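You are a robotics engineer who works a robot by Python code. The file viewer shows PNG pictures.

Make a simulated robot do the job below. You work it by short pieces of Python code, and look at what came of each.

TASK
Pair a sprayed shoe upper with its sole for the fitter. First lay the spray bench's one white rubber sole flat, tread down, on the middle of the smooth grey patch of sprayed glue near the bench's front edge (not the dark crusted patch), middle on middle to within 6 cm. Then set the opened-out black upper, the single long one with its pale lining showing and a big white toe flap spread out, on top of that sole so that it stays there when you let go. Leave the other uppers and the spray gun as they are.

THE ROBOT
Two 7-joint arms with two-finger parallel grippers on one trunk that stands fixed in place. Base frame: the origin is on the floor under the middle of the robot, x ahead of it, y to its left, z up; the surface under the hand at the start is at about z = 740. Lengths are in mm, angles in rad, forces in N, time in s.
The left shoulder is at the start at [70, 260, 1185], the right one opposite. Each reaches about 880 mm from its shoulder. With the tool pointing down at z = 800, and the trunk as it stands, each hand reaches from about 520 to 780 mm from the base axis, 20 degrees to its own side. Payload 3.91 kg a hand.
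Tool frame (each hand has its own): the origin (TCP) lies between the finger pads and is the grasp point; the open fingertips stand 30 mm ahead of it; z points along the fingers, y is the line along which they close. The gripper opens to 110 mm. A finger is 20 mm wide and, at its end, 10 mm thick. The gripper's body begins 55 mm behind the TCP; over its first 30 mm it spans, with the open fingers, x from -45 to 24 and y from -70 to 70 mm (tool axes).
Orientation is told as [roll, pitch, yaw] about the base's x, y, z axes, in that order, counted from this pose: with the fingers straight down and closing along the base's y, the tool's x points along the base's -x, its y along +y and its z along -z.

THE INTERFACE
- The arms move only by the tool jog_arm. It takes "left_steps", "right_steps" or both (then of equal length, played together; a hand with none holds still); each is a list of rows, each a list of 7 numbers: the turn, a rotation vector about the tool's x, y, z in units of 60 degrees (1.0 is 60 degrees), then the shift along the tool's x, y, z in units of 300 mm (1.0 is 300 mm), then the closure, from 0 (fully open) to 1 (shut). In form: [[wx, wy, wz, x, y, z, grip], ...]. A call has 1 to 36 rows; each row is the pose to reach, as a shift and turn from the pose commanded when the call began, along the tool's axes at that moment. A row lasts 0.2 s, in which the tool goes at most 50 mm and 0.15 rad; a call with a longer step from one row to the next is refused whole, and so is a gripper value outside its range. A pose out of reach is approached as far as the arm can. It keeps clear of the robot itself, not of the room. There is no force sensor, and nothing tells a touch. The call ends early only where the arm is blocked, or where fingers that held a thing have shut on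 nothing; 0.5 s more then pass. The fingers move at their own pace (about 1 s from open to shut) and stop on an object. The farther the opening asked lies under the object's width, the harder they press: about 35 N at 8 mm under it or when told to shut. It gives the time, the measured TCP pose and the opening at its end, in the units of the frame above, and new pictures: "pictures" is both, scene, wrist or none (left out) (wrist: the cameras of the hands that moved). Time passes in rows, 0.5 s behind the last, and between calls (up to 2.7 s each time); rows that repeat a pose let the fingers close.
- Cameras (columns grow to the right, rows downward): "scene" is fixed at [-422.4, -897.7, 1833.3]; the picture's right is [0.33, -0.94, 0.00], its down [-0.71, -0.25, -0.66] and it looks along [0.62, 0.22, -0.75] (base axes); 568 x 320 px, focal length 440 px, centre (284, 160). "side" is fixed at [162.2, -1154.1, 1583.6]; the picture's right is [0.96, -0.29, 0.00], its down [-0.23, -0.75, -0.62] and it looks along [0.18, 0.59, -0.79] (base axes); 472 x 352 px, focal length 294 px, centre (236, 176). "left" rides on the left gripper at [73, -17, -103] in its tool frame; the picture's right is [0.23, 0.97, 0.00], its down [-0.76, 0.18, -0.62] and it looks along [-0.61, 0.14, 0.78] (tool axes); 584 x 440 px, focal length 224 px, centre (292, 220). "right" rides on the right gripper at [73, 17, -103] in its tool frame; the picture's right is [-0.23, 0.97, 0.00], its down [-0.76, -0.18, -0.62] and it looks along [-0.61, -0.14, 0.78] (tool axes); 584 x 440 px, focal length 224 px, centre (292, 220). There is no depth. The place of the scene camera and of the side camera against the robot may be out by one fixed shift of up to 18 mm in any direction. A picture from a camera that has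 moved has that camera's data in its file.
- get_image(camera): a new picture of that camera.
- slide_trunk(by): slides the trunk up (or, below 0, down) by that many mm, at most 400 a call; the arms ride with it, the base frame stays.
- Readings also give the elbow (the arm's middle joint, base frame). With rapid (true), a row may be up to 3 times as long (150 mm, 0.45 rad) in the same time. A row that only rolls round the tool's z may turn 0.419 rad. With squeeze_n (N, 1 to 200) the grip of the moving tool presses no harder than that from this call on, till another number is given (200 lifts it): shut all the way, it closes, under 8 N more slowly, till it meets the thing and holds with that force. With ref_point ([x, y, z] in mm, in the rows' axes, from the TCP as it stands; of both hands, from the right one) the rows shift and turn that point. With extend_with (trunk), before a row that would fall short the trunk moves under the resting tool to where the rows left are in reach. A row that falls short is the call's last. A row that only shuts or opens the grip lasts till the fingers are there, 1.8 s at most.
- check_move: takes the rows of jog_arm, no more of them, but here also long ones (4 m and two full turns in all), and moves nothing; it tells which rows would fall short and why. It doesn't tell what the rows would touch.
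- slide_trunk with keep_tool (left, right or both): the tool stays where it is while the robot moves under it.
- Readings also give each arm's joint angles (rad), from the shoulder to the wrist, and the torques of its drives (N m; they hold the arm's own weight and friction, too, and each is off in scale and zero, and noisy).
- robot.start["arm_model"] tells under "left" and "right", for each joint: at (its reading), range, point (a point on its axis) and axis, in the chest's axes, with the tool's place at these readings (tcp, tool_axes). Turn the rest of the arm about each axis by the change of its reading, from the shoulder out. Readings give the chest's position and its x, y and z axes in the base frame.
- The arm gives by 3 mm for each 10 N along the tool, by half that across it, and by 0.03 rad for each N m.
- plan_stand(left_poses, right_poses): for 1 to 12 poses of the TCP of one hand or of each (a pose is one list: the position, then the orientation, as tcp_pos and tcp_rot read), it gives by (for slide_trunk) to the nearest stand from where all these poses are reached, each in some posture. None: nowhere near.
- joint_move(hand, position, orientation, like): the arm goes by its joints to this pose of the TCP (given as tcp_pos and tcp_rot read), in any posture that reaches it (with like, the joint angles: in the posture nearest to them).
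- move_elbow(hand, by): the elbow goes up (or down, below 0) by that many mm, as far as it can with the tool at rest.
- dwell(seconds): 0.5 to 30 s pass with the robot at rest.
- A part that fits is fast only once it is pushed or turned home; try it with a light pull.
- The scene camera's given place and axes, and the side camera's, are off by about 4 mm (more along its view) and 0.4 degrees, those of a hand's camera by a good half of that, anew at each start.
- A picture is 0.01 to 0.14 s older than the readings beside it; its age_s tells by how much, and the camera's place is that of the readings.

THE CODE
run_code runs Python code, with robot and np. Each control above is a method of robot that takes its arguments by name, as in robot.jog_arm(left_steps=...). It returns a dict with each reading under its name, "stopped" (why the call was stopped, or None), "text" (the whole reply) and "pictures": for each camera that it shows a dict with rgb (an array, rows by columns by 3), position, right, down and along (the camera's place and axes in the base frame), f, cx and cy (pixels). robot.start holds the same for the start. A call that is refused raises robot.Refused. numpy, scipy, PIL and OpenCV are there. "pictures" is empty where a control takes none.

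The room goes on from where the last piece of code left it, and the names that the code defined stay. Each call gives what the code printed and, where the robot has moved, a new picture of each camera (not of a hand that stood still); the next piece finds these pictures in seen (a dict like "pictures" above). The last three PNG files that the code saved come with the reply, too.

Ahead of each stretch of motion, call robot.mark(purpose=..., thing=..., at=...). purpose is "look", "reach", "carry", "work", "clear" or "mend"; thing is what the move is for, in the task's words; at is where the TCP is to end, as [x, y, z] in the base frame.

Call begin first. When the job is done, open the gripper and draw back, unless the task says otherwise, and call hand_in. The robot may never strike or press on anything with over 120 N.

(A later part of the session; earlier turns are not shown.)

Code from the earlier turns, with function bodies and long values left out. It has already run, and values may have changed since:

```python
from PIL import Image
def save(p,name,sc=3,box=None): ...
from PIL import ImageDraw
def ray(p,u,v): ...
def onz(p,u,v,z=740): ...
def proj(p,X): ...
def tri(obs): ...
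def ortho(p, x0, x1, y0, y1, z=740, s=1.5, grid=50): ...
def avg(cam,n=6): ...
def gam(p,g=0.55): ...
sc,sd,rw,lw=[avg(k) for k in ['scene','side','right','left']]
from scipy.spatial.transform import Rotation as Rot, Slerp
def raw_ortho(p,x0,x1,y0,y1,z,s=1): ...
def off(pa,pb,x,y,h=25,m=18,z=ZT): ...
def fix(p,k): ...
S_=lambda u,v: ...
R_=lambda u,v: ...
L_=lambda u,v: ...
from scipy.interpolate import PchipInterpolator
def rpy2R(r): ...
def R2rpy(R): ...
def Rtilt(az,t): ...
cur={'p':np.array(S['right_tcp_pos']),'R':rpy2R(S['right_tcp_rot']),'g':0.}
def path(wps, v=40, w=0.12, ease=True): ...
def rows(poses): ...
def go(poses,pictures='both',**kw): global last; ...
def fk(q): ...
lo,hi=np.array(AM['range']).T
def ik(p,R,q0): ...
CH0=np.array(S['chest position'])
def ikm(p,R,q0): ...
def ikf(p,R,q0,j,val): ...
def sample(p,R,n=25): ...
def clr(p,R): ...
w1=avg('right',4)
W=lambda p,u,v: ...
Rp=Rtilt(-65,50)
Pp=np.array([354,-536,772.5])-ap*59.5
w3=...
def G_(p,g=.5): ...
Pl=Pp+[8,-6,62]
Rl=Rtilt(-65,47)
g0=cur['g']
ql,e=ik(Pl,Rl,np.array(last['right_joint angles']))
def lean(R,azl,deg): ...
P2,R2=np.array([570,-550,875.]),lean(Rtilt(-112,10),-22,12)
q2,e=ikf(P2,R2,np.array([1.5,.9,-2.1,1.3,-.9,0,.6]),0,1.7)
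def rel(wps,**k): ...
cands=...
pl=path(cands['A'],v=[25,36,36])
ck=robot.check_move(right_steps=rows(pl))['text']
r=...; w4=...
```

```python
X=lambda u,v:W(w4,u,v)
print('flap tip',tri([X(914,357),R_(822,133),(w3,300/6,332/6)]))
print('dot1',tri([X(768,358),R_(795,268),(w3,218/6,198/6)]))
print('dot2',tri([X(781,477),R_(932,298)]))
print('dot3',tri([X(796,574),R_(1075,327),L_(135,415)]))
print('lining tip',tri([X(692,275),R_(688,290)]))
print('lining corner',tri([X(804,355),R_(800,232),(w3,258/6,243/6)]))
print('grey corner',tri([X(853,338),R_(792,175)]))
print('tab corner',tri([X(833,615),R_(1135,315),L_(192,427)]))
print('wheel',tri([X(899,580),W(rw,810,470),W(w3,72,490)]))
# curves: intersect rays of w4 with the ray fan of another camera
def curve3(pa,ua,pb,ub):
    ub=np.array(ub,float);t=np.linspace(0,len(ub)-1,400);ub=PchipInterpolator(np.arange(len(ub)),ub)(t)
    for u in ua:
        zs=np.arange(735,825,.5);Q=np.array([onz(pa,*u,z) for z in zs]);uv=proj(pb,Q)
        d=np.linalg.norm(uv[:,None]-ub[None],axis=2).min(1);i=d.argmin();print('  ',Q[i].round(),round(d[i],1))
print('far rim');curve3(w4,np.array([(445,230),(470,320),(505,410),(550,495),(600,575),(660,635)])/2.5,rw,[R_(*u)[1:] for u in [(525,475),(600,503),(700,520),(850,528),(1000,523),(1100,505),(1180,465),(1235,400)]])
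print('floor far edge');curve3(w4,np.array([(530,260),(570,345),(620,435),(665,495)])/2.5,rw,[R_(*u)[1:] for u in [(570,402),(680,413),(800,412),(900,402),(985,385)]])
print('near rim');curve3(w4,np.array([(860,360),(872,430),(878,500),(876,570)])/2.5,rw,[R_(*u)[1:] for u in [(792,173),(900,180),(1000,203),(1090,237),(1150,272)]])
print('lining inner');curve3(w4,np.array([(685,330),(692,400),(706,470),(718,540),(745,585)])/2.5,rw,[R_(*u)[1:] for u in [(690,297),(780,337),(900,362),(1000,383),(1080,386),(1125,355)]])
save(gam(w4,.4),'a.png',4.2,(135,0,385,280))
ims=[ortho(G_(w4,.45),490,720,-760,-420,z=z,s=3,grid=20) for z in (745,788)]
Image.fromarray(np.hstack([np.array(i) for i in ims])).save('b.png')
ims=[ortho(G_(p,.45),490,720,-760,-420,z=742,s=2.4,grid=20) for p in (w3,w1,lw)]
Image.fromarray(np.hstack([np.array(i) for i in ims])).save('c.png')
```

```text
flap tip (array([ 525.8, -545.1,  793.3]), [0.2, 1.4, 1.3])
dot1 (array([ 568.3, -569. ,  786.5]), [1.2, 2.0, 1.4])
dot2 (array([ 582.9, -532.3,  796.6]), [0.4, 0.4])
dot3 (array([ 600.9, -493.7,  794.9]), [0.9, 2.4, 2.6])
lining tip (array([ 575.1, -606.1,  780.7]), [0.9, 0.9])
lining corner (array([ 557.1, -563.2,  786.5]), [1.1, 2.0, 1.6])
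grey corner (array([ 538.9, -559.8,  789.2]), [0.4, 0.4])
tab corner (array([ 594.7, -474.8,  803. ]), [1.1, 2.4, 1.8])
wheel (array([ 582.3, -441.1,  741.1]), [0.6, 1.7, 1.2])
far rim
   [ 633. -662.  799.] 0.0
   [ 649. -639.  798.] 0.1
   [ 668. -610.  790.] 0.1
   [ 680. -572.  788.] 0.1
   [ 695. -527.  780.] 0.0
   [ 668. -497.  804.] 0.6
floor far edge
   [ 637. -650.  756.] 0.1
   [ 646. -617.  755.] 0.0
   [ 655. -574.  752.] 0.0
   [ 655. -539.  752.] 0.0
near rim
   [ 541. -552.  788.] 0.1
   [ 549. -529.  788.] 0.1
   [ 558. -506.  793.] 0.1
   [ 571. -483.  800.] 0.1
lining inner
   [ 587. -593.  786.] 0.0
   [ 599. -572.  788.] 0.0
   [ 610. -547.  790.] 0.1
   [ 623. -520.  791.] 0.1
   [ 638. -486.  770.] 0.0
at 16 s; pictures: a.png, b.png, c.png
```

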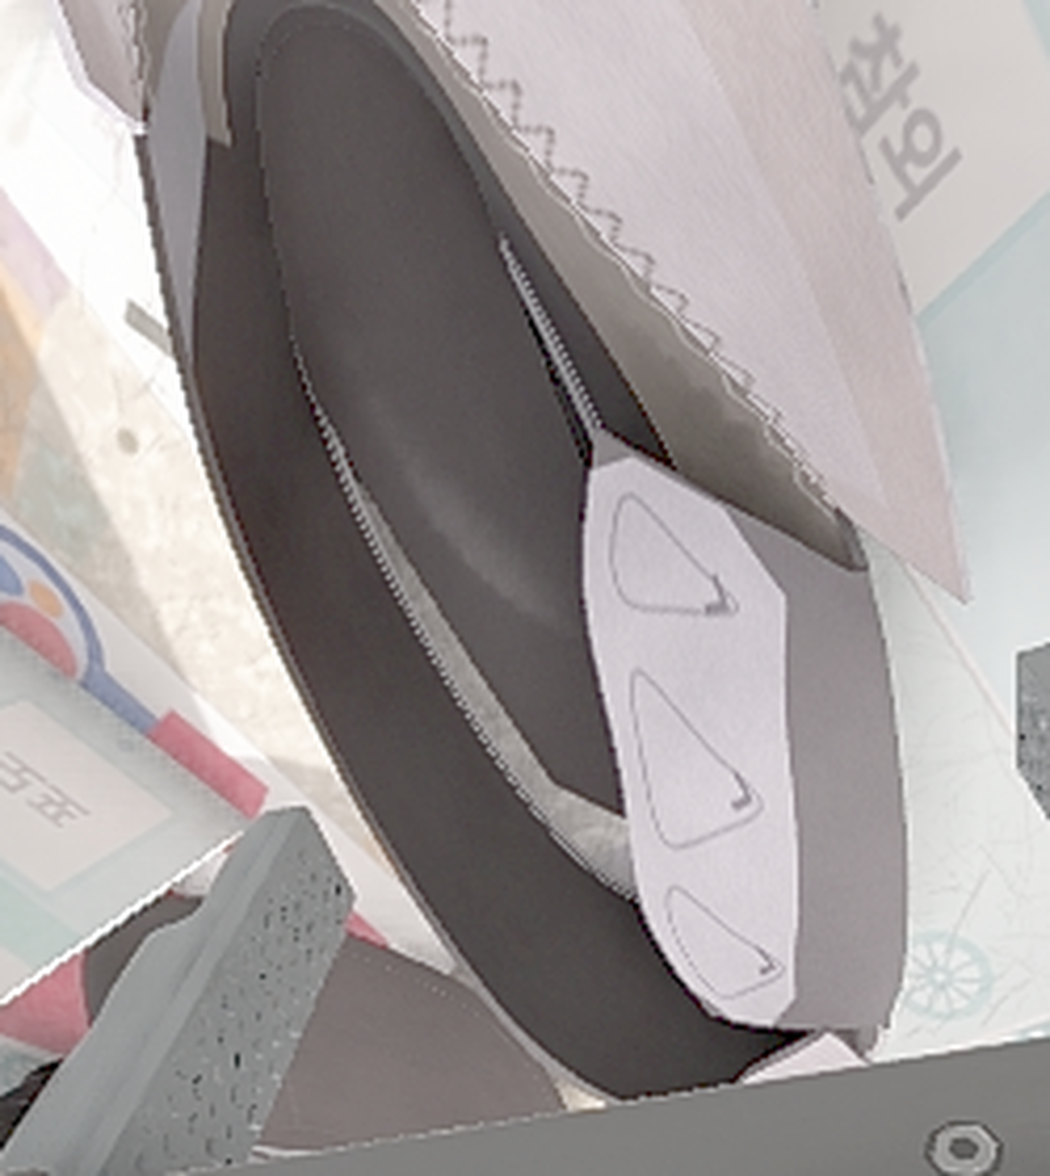

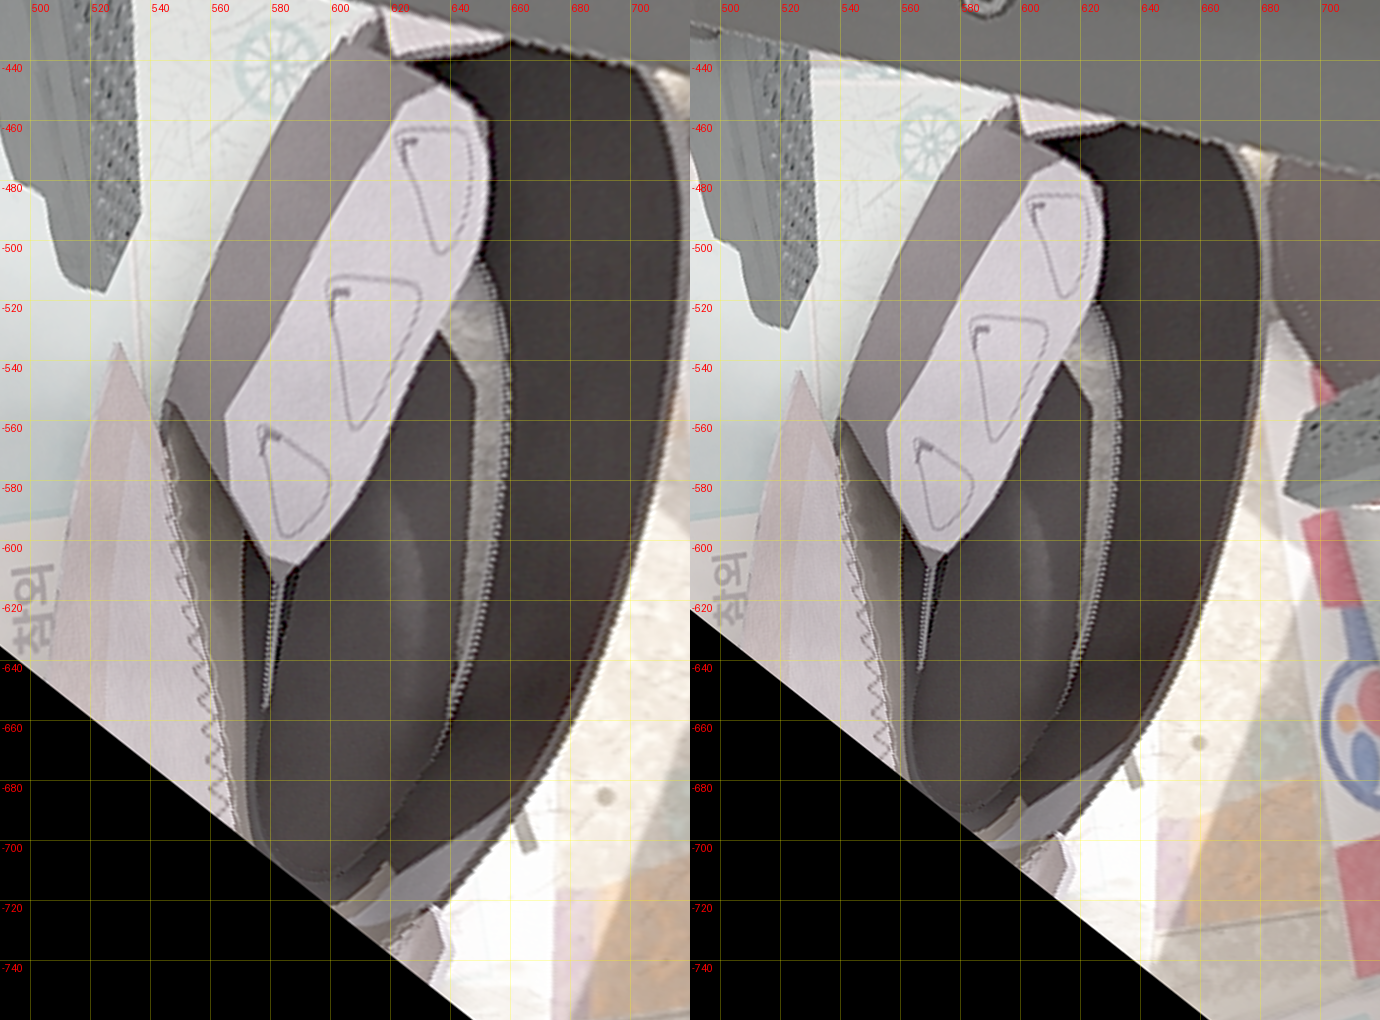

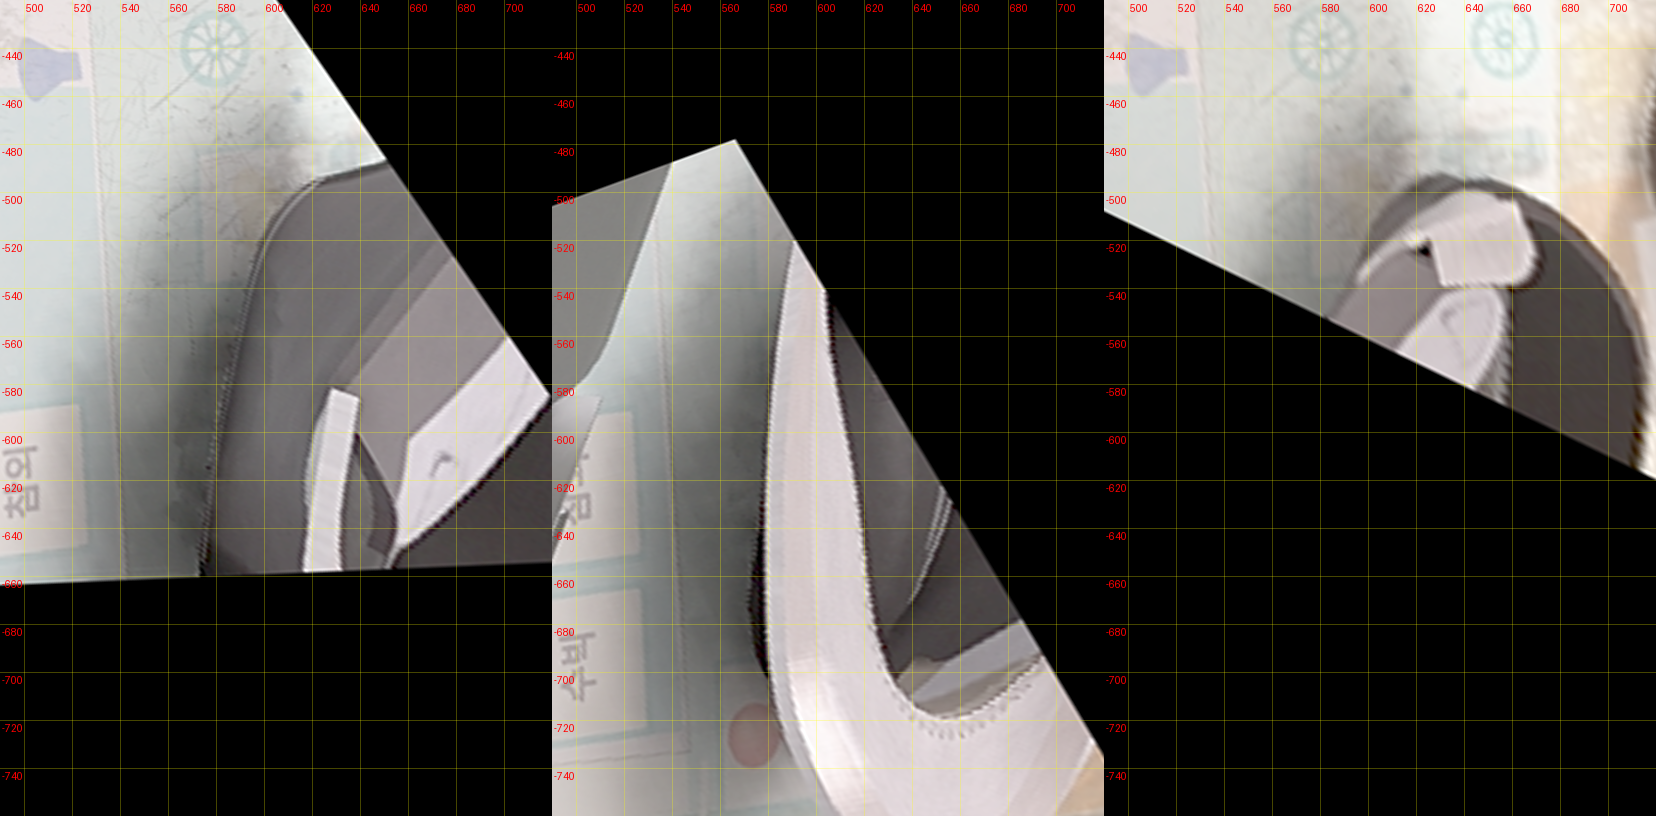

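```python
GU=np.array([580.5,-535.5,796.]);FC=np.array([615,-601,740.]);SC=np.array([358,-534,763.])
def Rz(d): return Rot.from_euler('z',d,degrees=True).as_matrix()
def plan(tilt,ln,turn=37):
    RU=lean(Rtilt(-113,tilt),-23,ln)
    tgt=SC+Rtilt(-63+90,0)[:,0]*8
    PU=tgt+Rz(turn)@(GU-FC);RP=Rz(turn)@RU
    return RU,PU,RP,[(GU-RU[:,2]*45,RU,.15),(GU,RU,.15),(GU+[-10,8,55],RU,.55),(PU+[0,0,35],RP,.55),(PU,RP,.55),(PU-RP[:,2]*70,RP,.2)]
for tilt in (10,25,40):
    for ln in (5,12):
        RU,PU,RP,w=plan(tilt,ln);pl=path(w)
        print(tilt,ln,PU.round(),len(pl),robot.check_move(right_steps=rows(pl))['text'][:260])
qn=np.array(last['right_joint angles'])
for dz in (0,80,130,180):
    CH=CH0+[0,0,dz]
    for tilt in (10,25,40):
        RU,PU,RP,w=plan(tilt,8);q,e=ikm(P2,R2,qn);ms=[];es=[];ez=[]
        for p,R,g in path(w):
            q,e=ikm(p,R,q);ms.append(np.minimum(q-lo,hi-q).min());es.append(e);ez.append(fk(q)[2][3][2])
        print(dz,tilt,'margin',round(min(ms),2),'err',round(max(es),1),'elbow min z',round(min(ez)),q.round(2))
CH=CH0
```

```text
10 5 [ 298. -499.  819.] 17 right hand would fall short: row 6, 7, 8, 9, 10, 11, 12, 13, 14, 15, 16, 17 (row 6: joint 6 at its end (1 is at the shoulder); short by 13.0 mm and 0.052 rad; another posture of the arm reaches the last pose; with extend_with the robot looks for a place from w
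10 12 [ 298. -499.  819.] 17 right hand would fall short: row 8, 9, 10, 11, 12, 13, 14, 15, 16, 17 (row 8: joint 6 at its end (1 is at the shoulder); short by 30.0 mm and 0.052 rad; another posture of the arm reaches the last pose; with extend_with the robot looks for a place from which t
25 5 [ 298. -499.  819.] 18 right hand would fall short: row 7, 8, 9, 10, 11, 12, 13, 14, 15, 16, 17, 18 (row 7: joint 6 at its end (1 is at the shoulder); short by 8.0 mm and 0.017 rad; the last pose is in reach with the trunk moved by 50.0 mm; with extend_with the robot looks for a pla
25 12 [ 298. -499.  819.] 18 right hand would fall short: row 9, 10, 11, 12, 13, 17, 18 (row 9: joint 6 at its end (1 is at the shoulder); short by 10.0 mm and 0.017 rad; the last pose is in reach with the trunk moved by 50.0 mm; with extend_with the robot looks for a place from which the
40 5 [ 298. -499.  819.] 21 right hand would fall short: row 9, 10, 11, 12, 13, 14, 15, 16, 17, 18, 19, 20, 21 (row 9: joint 6 at its end (1 is at the shoulder); short by 17.0 mm and 0.0 rad; the last pose is in reach with the trunk moved by 50.0 mm; with extend_with the robot looks for 
40 12 [ 298. -499.  819.] 21 right hand would fall short: row 10, 11, 12, 13, 14, 15, 16, 17, 18, 20, 21 (row 10: joint 6 at its end (1 is at the shoulder); short by 19.0 mm and 0.07 rad; the last pose is in reach with the trunk moved by 50.0 mm; with extend_with the robot looks for a pla
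0 10 margin 0.01 err 48.5 elbow min z 811 [-0.36  1.06 -0.28  2.5   1.46 -2.   -2.38]
0 25 margin 0.01 err 30.6 elbow min z 829 [-0.38  0.89 -0.08  2.5   0.83 -2.   -2.04]
0 40 margin 0.01 err 33.2 elbow min z 897 [-0.35  0.81 -0.08  2.5  -0.01 -2.   -1.33]
80 10 margin 0.01 err 14.2 elbow min z 885 [-0.35  0.85 -0.2   2.36  1.46 -2.   -2.61]
80 25 margin 0.08 err 0.1 elbow min z 904 [-0.4   1.   -0.4   2.44  0.97 -1.77 -1.89]
80 40 margin 0.08 err 0.2 elbow min z 911 [-0.36  0.21  0.45  2.43 -0.98 -1.8  -1.14]
130 10 margin 0.1 err 0.2 elbow min z 935 [-0.14  0.02  0.66  2.22  0.31 -1.91 -2.73]
130 25 margin 0.21 err 0.1 elbow min z 956 [-0.38  0.11  0.48  2.3  -0.16 -1.64 -2.  ]
130 40 margin 0.22 err 0.1 elbow min z 1022 [-0.19  1.06 -0.7   2.28 -0.08 -1.74 -0.7 ]
180 10 margin 0.21 err 0.2 elbow min z 985 [-0.03 -0.16  0.93  2.1  -0.07 -1.73 -2.68]
180 25 margin 0.36 err 0.0 elbow min z 1000 [-0.43  0.54 -0.19  2.15  0.97 -1.5  -2.32]
180 40 margin 0.16 err 11.1 elbow min z 1063 [ 0.12  1.1  -1.2   2.13  0.05 -1.65 -0.56]
at 16 s; pictures: scene, side
```

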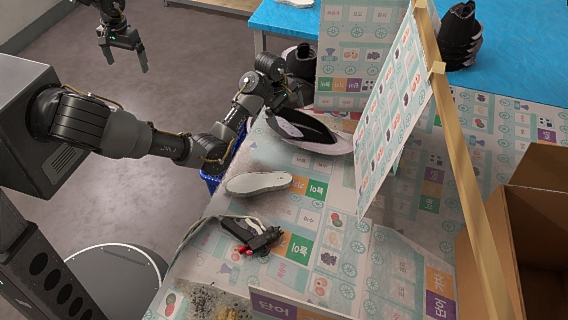

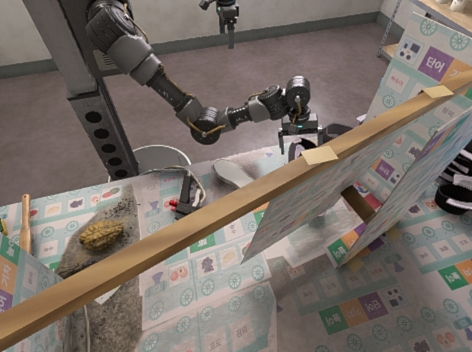

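```python
robot.mark(purpose='reach',thing='opened-out black upper',at=P2.tolist())
r=robot.slide_trunk(by=150,keep_tool='right');print(r['text']);last=r
cur.update(p=np.array(r['right_tcp_pos']),R=rpy2R(r['right_tcp_rot']))
for tilt in (18,25):
    for ln in (4,8):
        RU,PU,RP,w=plan(tilt,ln);pl=path(w)
        print(tilt,ln,PU.round(),len(pl),robot.check_move(right_steps=rows(pl))['text'][:260])
RU,PU,RP,w=plan(22,6)
w5=avg('right',3);im=Image.fromarray(gam(w5,.55)).resize((1460,1100),Image.LANCZOS);d=ImageDraw.Draw(im)
for s in (1,-1):
    for o,c in((32,'lime'),(44,'red')):
        q=[GU+RU@np.array([x,s*y,6]) for x,y in[(-10,o),(10,o),(10,o+12),(-10,o+12),(-10,o)]]
        d.line([tuple(k) for k in proj(w5,np.array(q))*2.5],fill=c,width=2)
im.save('a.png')
```

```text
time_s: 18.4
left_tcp_pos: [450.9, -79.4, 1194.5]
left_tcp_rot: [0.0, 0.001, 0.0]
left_opening: 109.7
left_joint angles: [2.314, -0.276, -2.154, 1.621, -0.716, 0.674, -2.731]
left_joint torques: [16.85, 9.41, 3.85, -5.23, -0.22, 0.14, 0.16]
left_elbow: [344.6, 131.2, 1562.6]
right_tcp_pos: [570.3, -551.2, 872.7]
right_tcp_rot: [-0.208, 0.172, 1.153]
right_opening: 110.2
right_joint angles: [0.475, 0.337, 0.236, 1.196, 0.08, -1.545, -1.602]
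right_joint torques: [16.54, 9.79, 0.29, 7.97, 0.36, 0.27, 0.07]
right_elbow: [259.0, -390.9, 1035.2]
trunk travel left (down, up): [-845.0, 95.0]
chest position: [1.5, -1.2, 1333.3]
chest axes: [[1.0, 0.0, -0.0001], [0.0, 1.0, 0.0002], [0.0001, -0.0002, 1.0]]
18 4 [ 298. -499.  819.] 17 every row is in reach
18 8 [ 298. -499.  819.] 17 every row is in reach
25 4 [ 298. -499.  819.] 18 every row is in reach
25 8 [ 298. -499.  819.] 18 every row is in reach
at 18 s; pictures: scene, left, side, a.png
```

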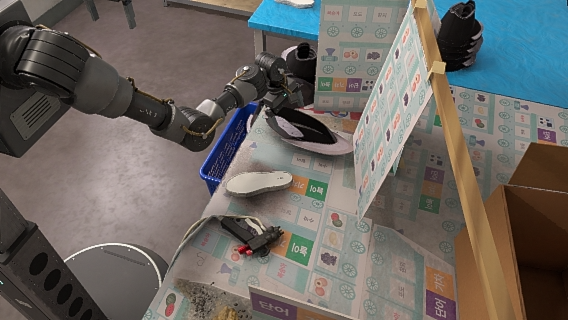

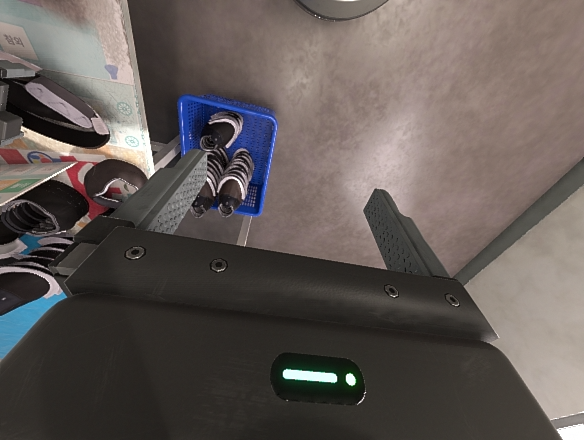

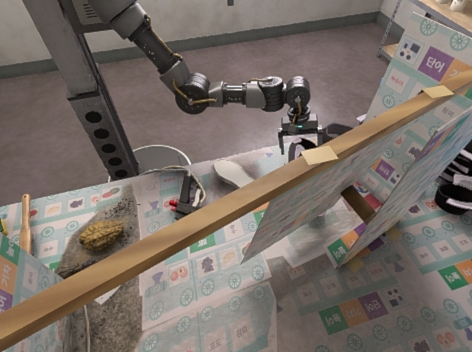

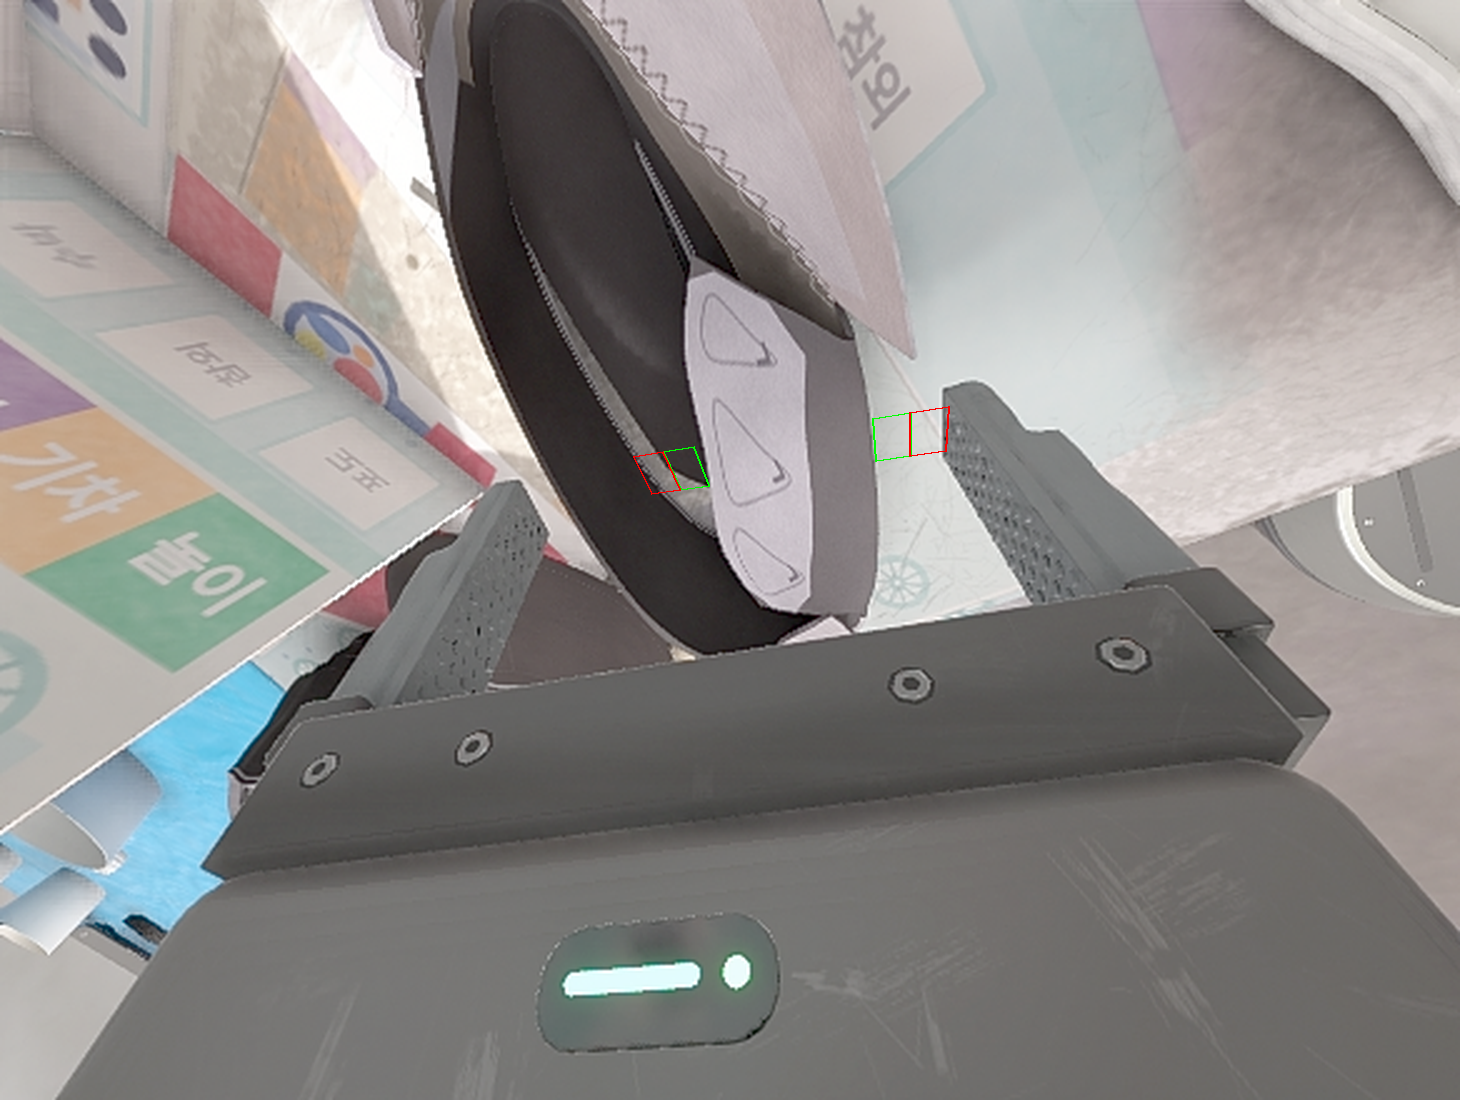

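```python
GU=np.array([580.5,-535.5,794.]);RU,PU,RP,w=plan(18,3)
pl=path([(GU-RU[:,2]*42,RU,.22),(GU,RU,.22)],v=[22,18]);pl+=[(GU,RU,.22),(GU,RU,.57)]
ck=robot.check_move(right_steps=rows(pl))['text'];print(len(pl),ck)
if ck.startswith('every'):
    robot.mark(purpose='reach',thing='opened-out black upper',at=GU.tolist())
    r=go(pl)
    w6=avg('right',4);save(gam(w6,.55),'a.png',2.5)
    sc6=fix(avg('scene'),'scene');save(gam(sc6,.7),'b.png',5,(190,50,400,230))
```

```text
8 every row is in reach
stopped None t 20.8 
pos [580.9, -534.8, 797.4] want [ 580.5 -535.5  794. ] rot [-0.059, 0.309, 1.151] want [-0.055  0.314  1.152] 
open 47.2 q [0.656, 0.344, -0.037, 0.665, 0.103, -1.356, -1.449] tau [19.99, 8.44, -0.19, 6.86, 0.64, 0.19, 0.14] elbow [314.3, -385.6, 1071.7] chest [1.5, -1.2, 1333.3]
at 21 s; pictures: scene, right, side, a.png, b.png
```

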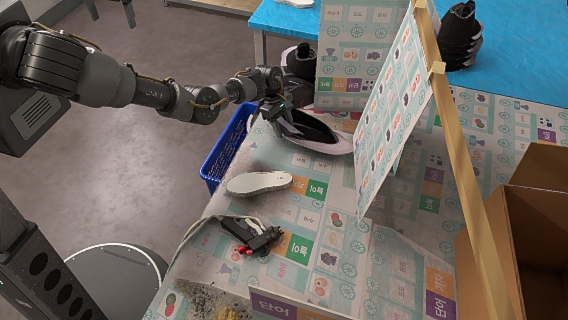

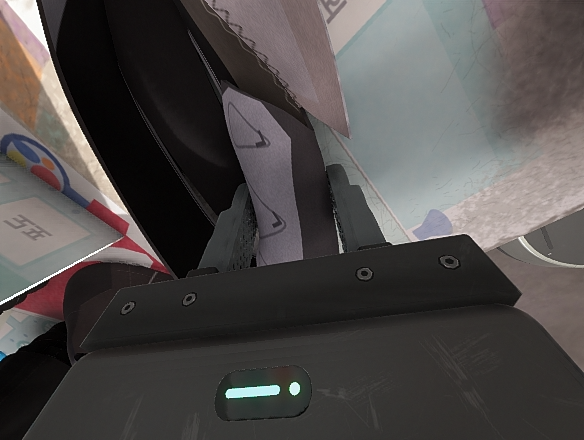

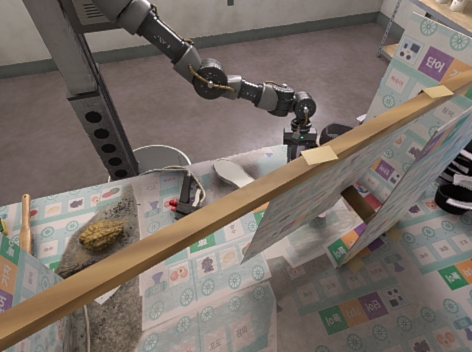

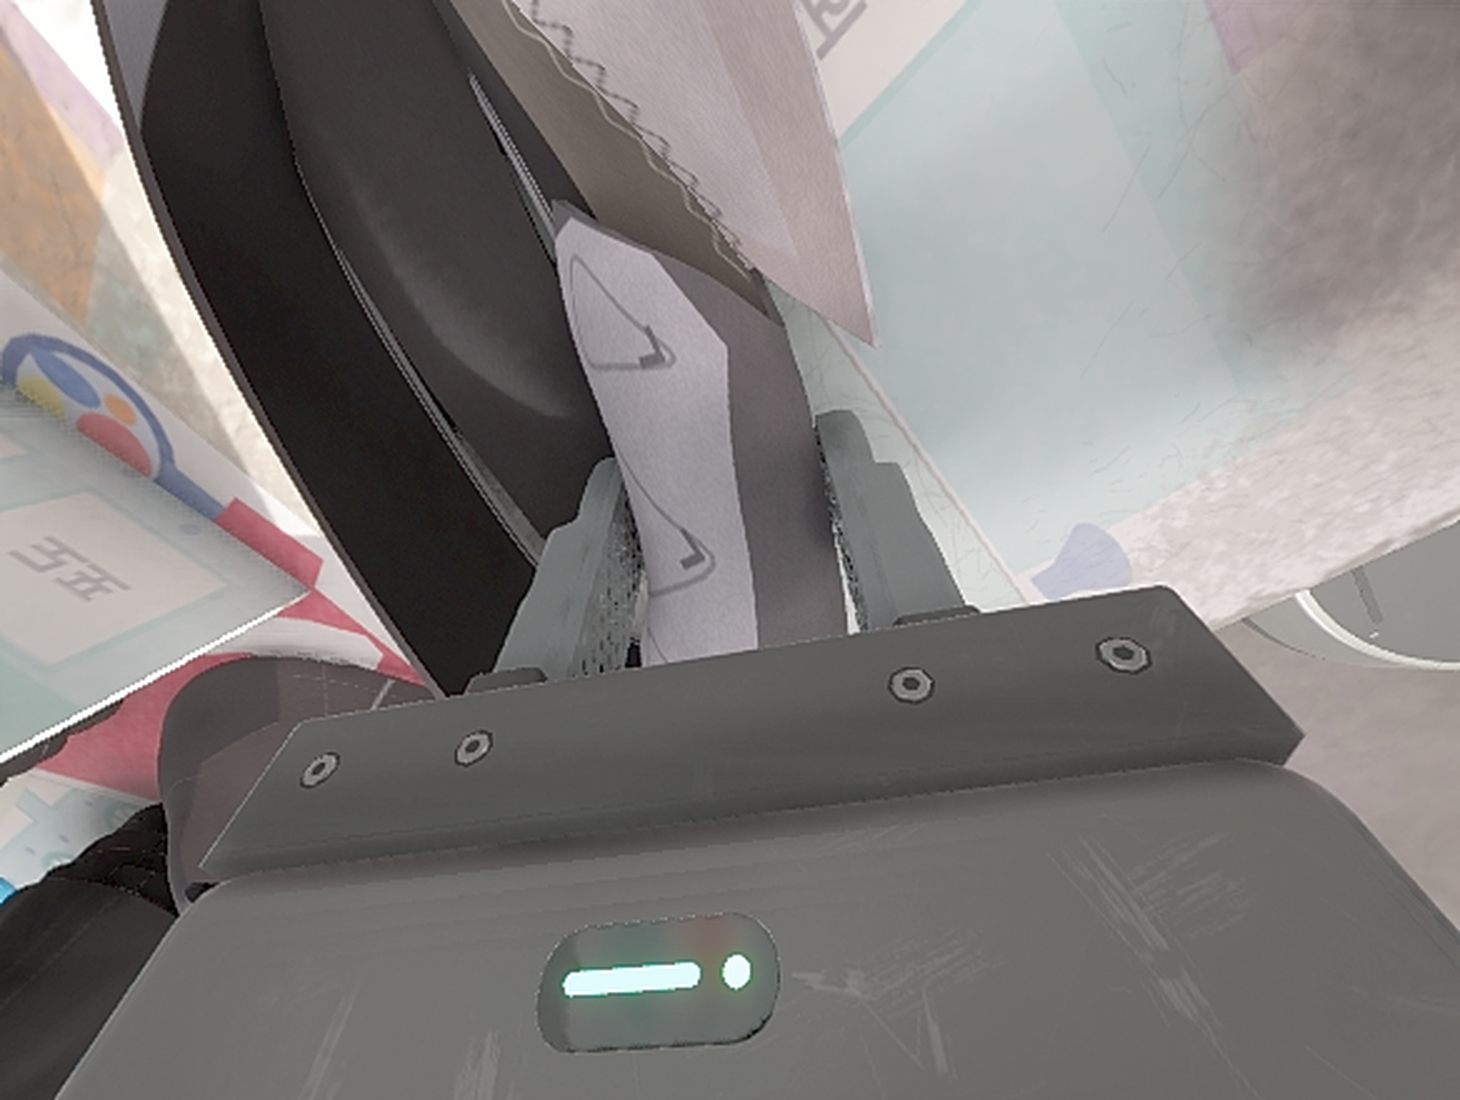

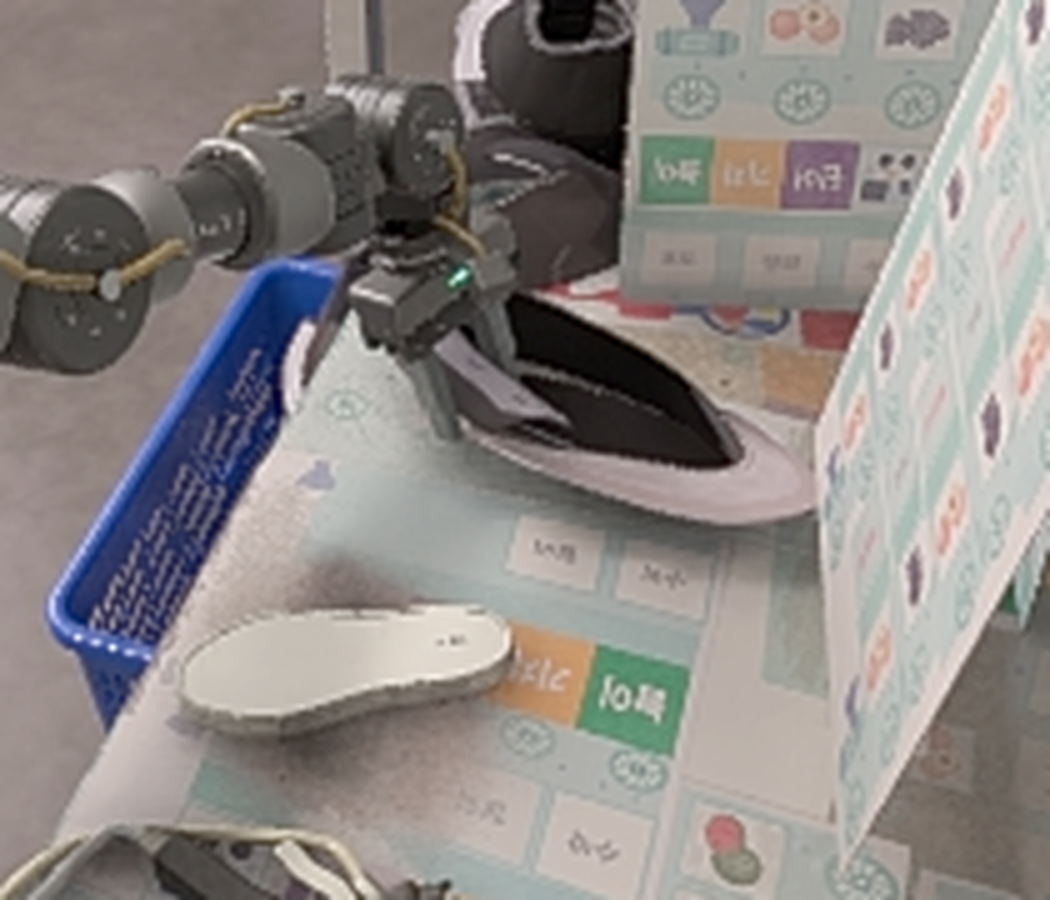

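```python
cur['p']=cur['p']+np.array([0.3,0.7,3.0])   # commanded pose as the readings show it
GU2=cur['p']+RU[:,1]*9+[0,0,-4]
p0=cur['p'].copy()
pl=[(p0+(GU2-p0)*.5,RU,.78),(GU2,RU,.95),(GU2,RU,1)]
robot.mark(purpose='reach',thing='opened-out black upper',at=GU2.tolist())
r=go(pl)
w7=avg('right',4);save(gam(w7,.55),'a.png',2.5)
sc7=fix(avg('scene'),'scene');save(gam(sc7,.7),'b.png',5,(190,50,400,230))
```

```text
stopped None t 26.7 
pos [573.4, -532.0, 792.1] want [ 572.5 -531.3  792.5] rot [-0.058, 0.311, 1.149] want [-0.055  0.314  1.152] 
open 7.3 q [0.62, 0.342, -0.03, 0.712, 0.106, -1.368, -1.443] tau [19.36, 8.62, 0.34, 6.93, 0.56, 0.11, 0.22] elbow [305.8, -385.2, 1064.1] chest [1.4, -1.1, 1333.3]
at 27 s; pictures: scene, right, side, a.png, b.png
```

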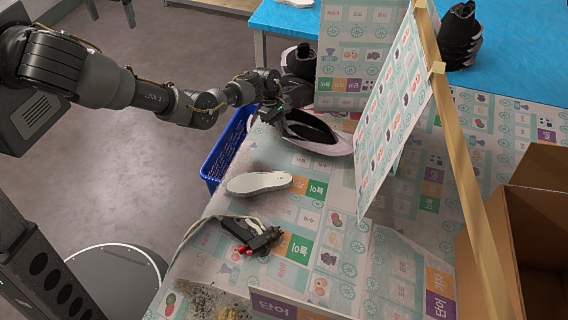

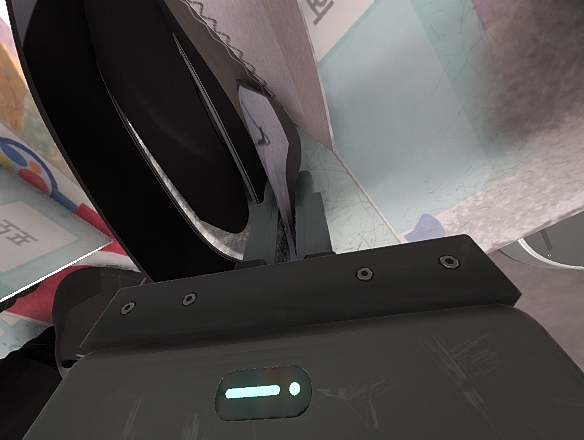

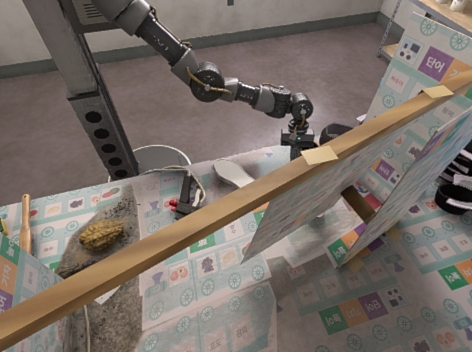

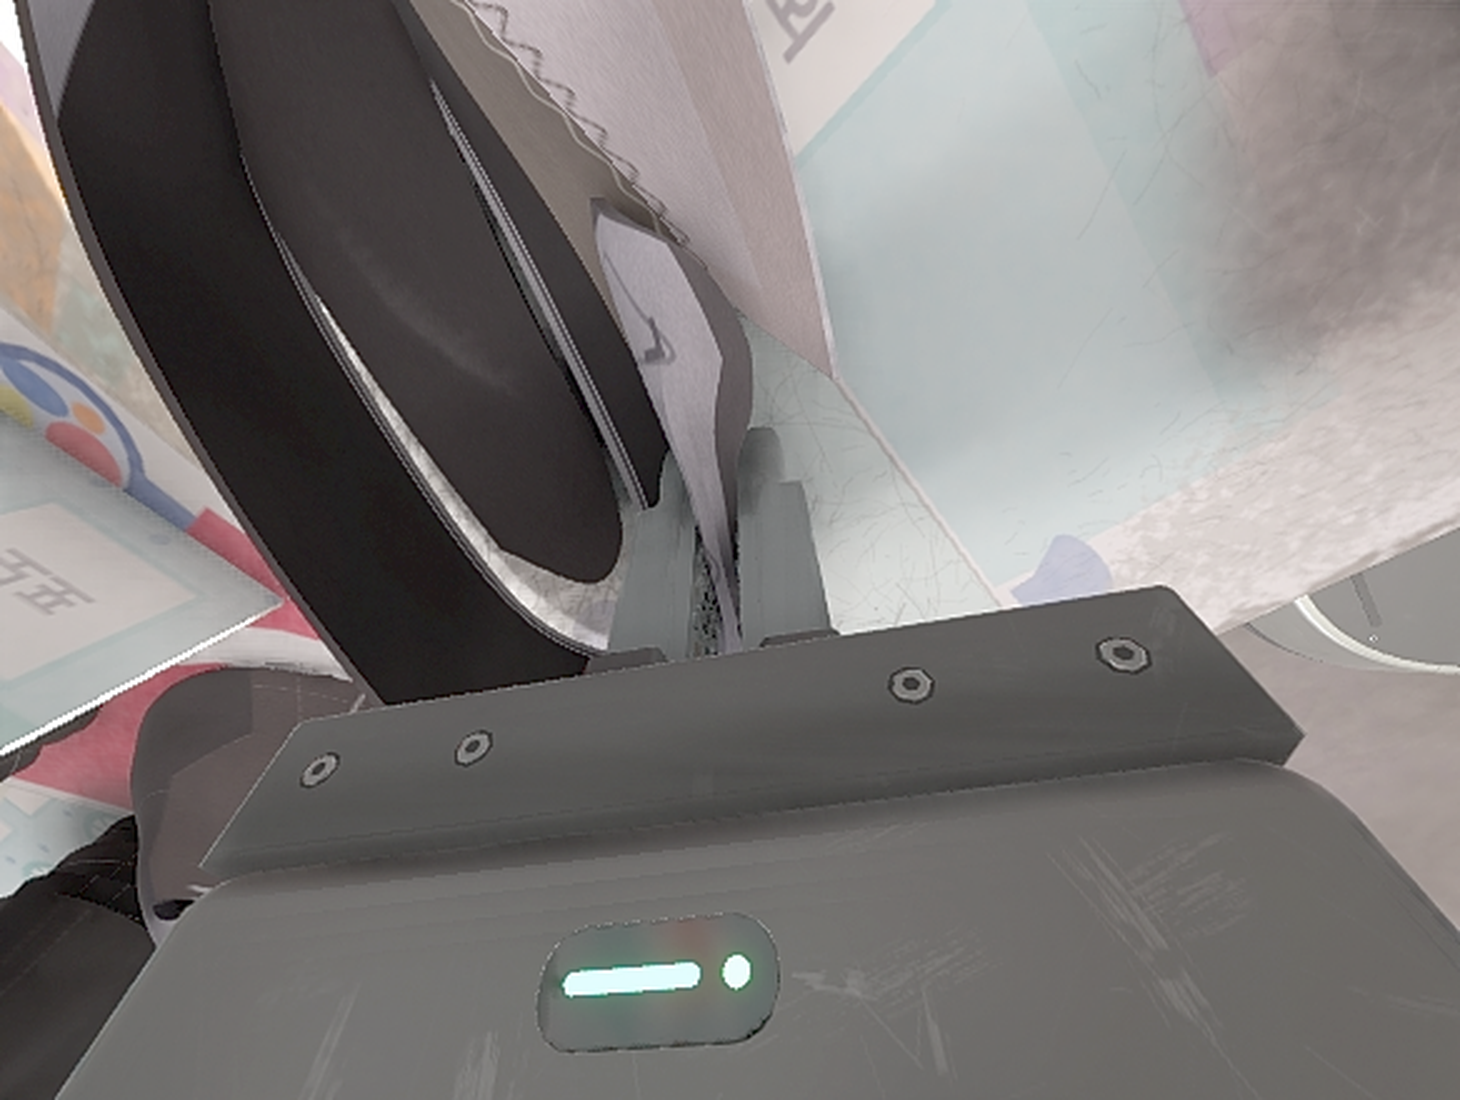

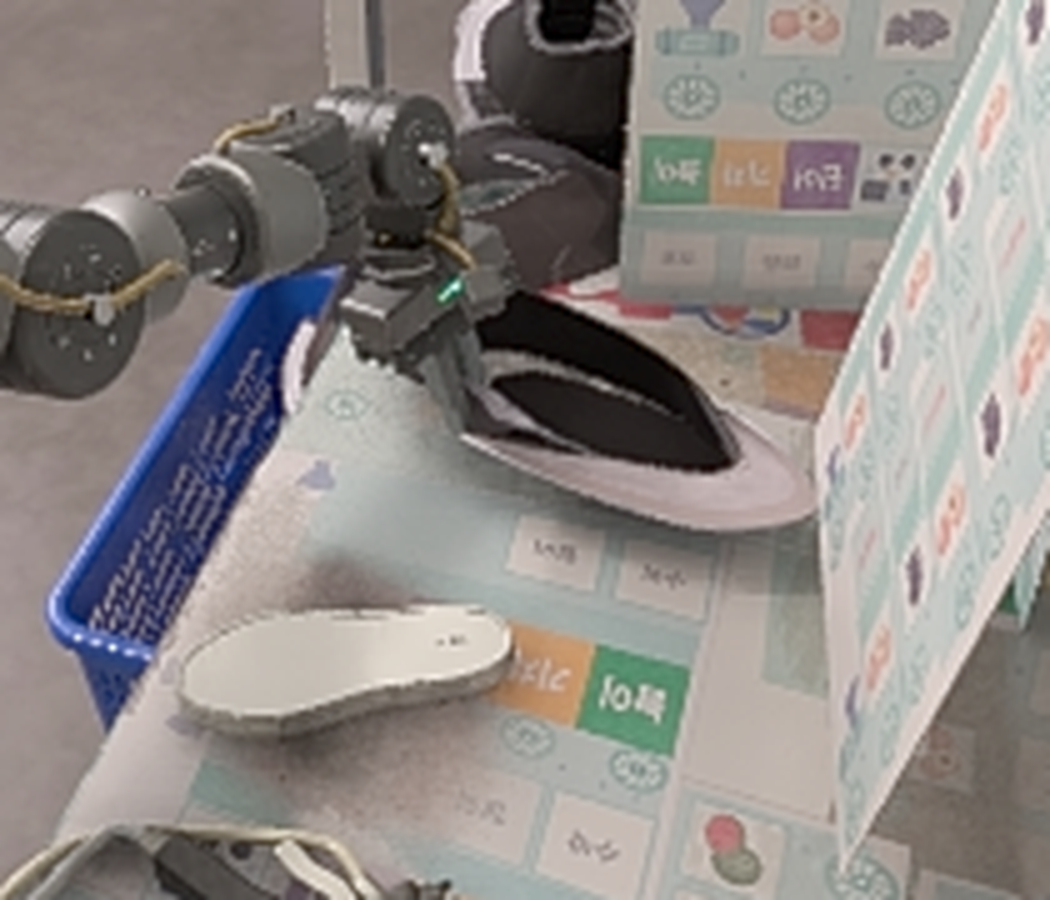

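```python
L1=np.array([515,-497,868.])
pl=path([(GU2+[-12,27,8],RU,1),(GU2+[-28,36,45],Rz(4)@RU,1),(L1,Rz(12)@RU,1)],v=[18,26,26])
ck=robot.check_move(right_steps=rows(pl))['text'];print(len(pl),ck)
if ck.startswith('every'):
    robot.mark(purpose='carry',thing='opened-out black upper',at=[295,-508,817])
    r=go(pl)
    w8=avg('right',4);save(gam(w8,.55),'a.png',2.5)
    sc8=fix(avg('scene'),'scene');save(gam(sc8,.7),'b.png',5,(190,50,400,230))
    l8=avg('left');sd8=fix(avg('side'),'side')
    i1=Image.fromarray(gam(l8,.6)).crop((0,20,160,180)).resize((800,800),Image.LANCZOS);i2=Image.fromarray(gam(sd8,.6)).crop((200,80,360,240)).resize((800,800),Image.LANCZOS)
    Image.fromarray(np.hstack([np.array(i1),np.array(i2)])).save('c.png')
```

```text
6 every row is in reach
stopped None t 28.4 
pos [516.0, -497.0, 865.3] want [ 515. -497.  868.] rot [-0.059, 0.318, 1.355] want [-0.055  0.314  1.362] 
open 6.5 q [0.325, 0.363, 0.04, 1.435, 0.051, -1.751, -1.567] tau [15.29, 10.43, 1.28, 7.3, 0.51, 0.04, 0.19] elbow [211.0, -395.2, 1007.2] chest [1.8, -1.2, 1333.3]
at 28 s; pictures: scene, right, side, a.png, b.png, c.png
```

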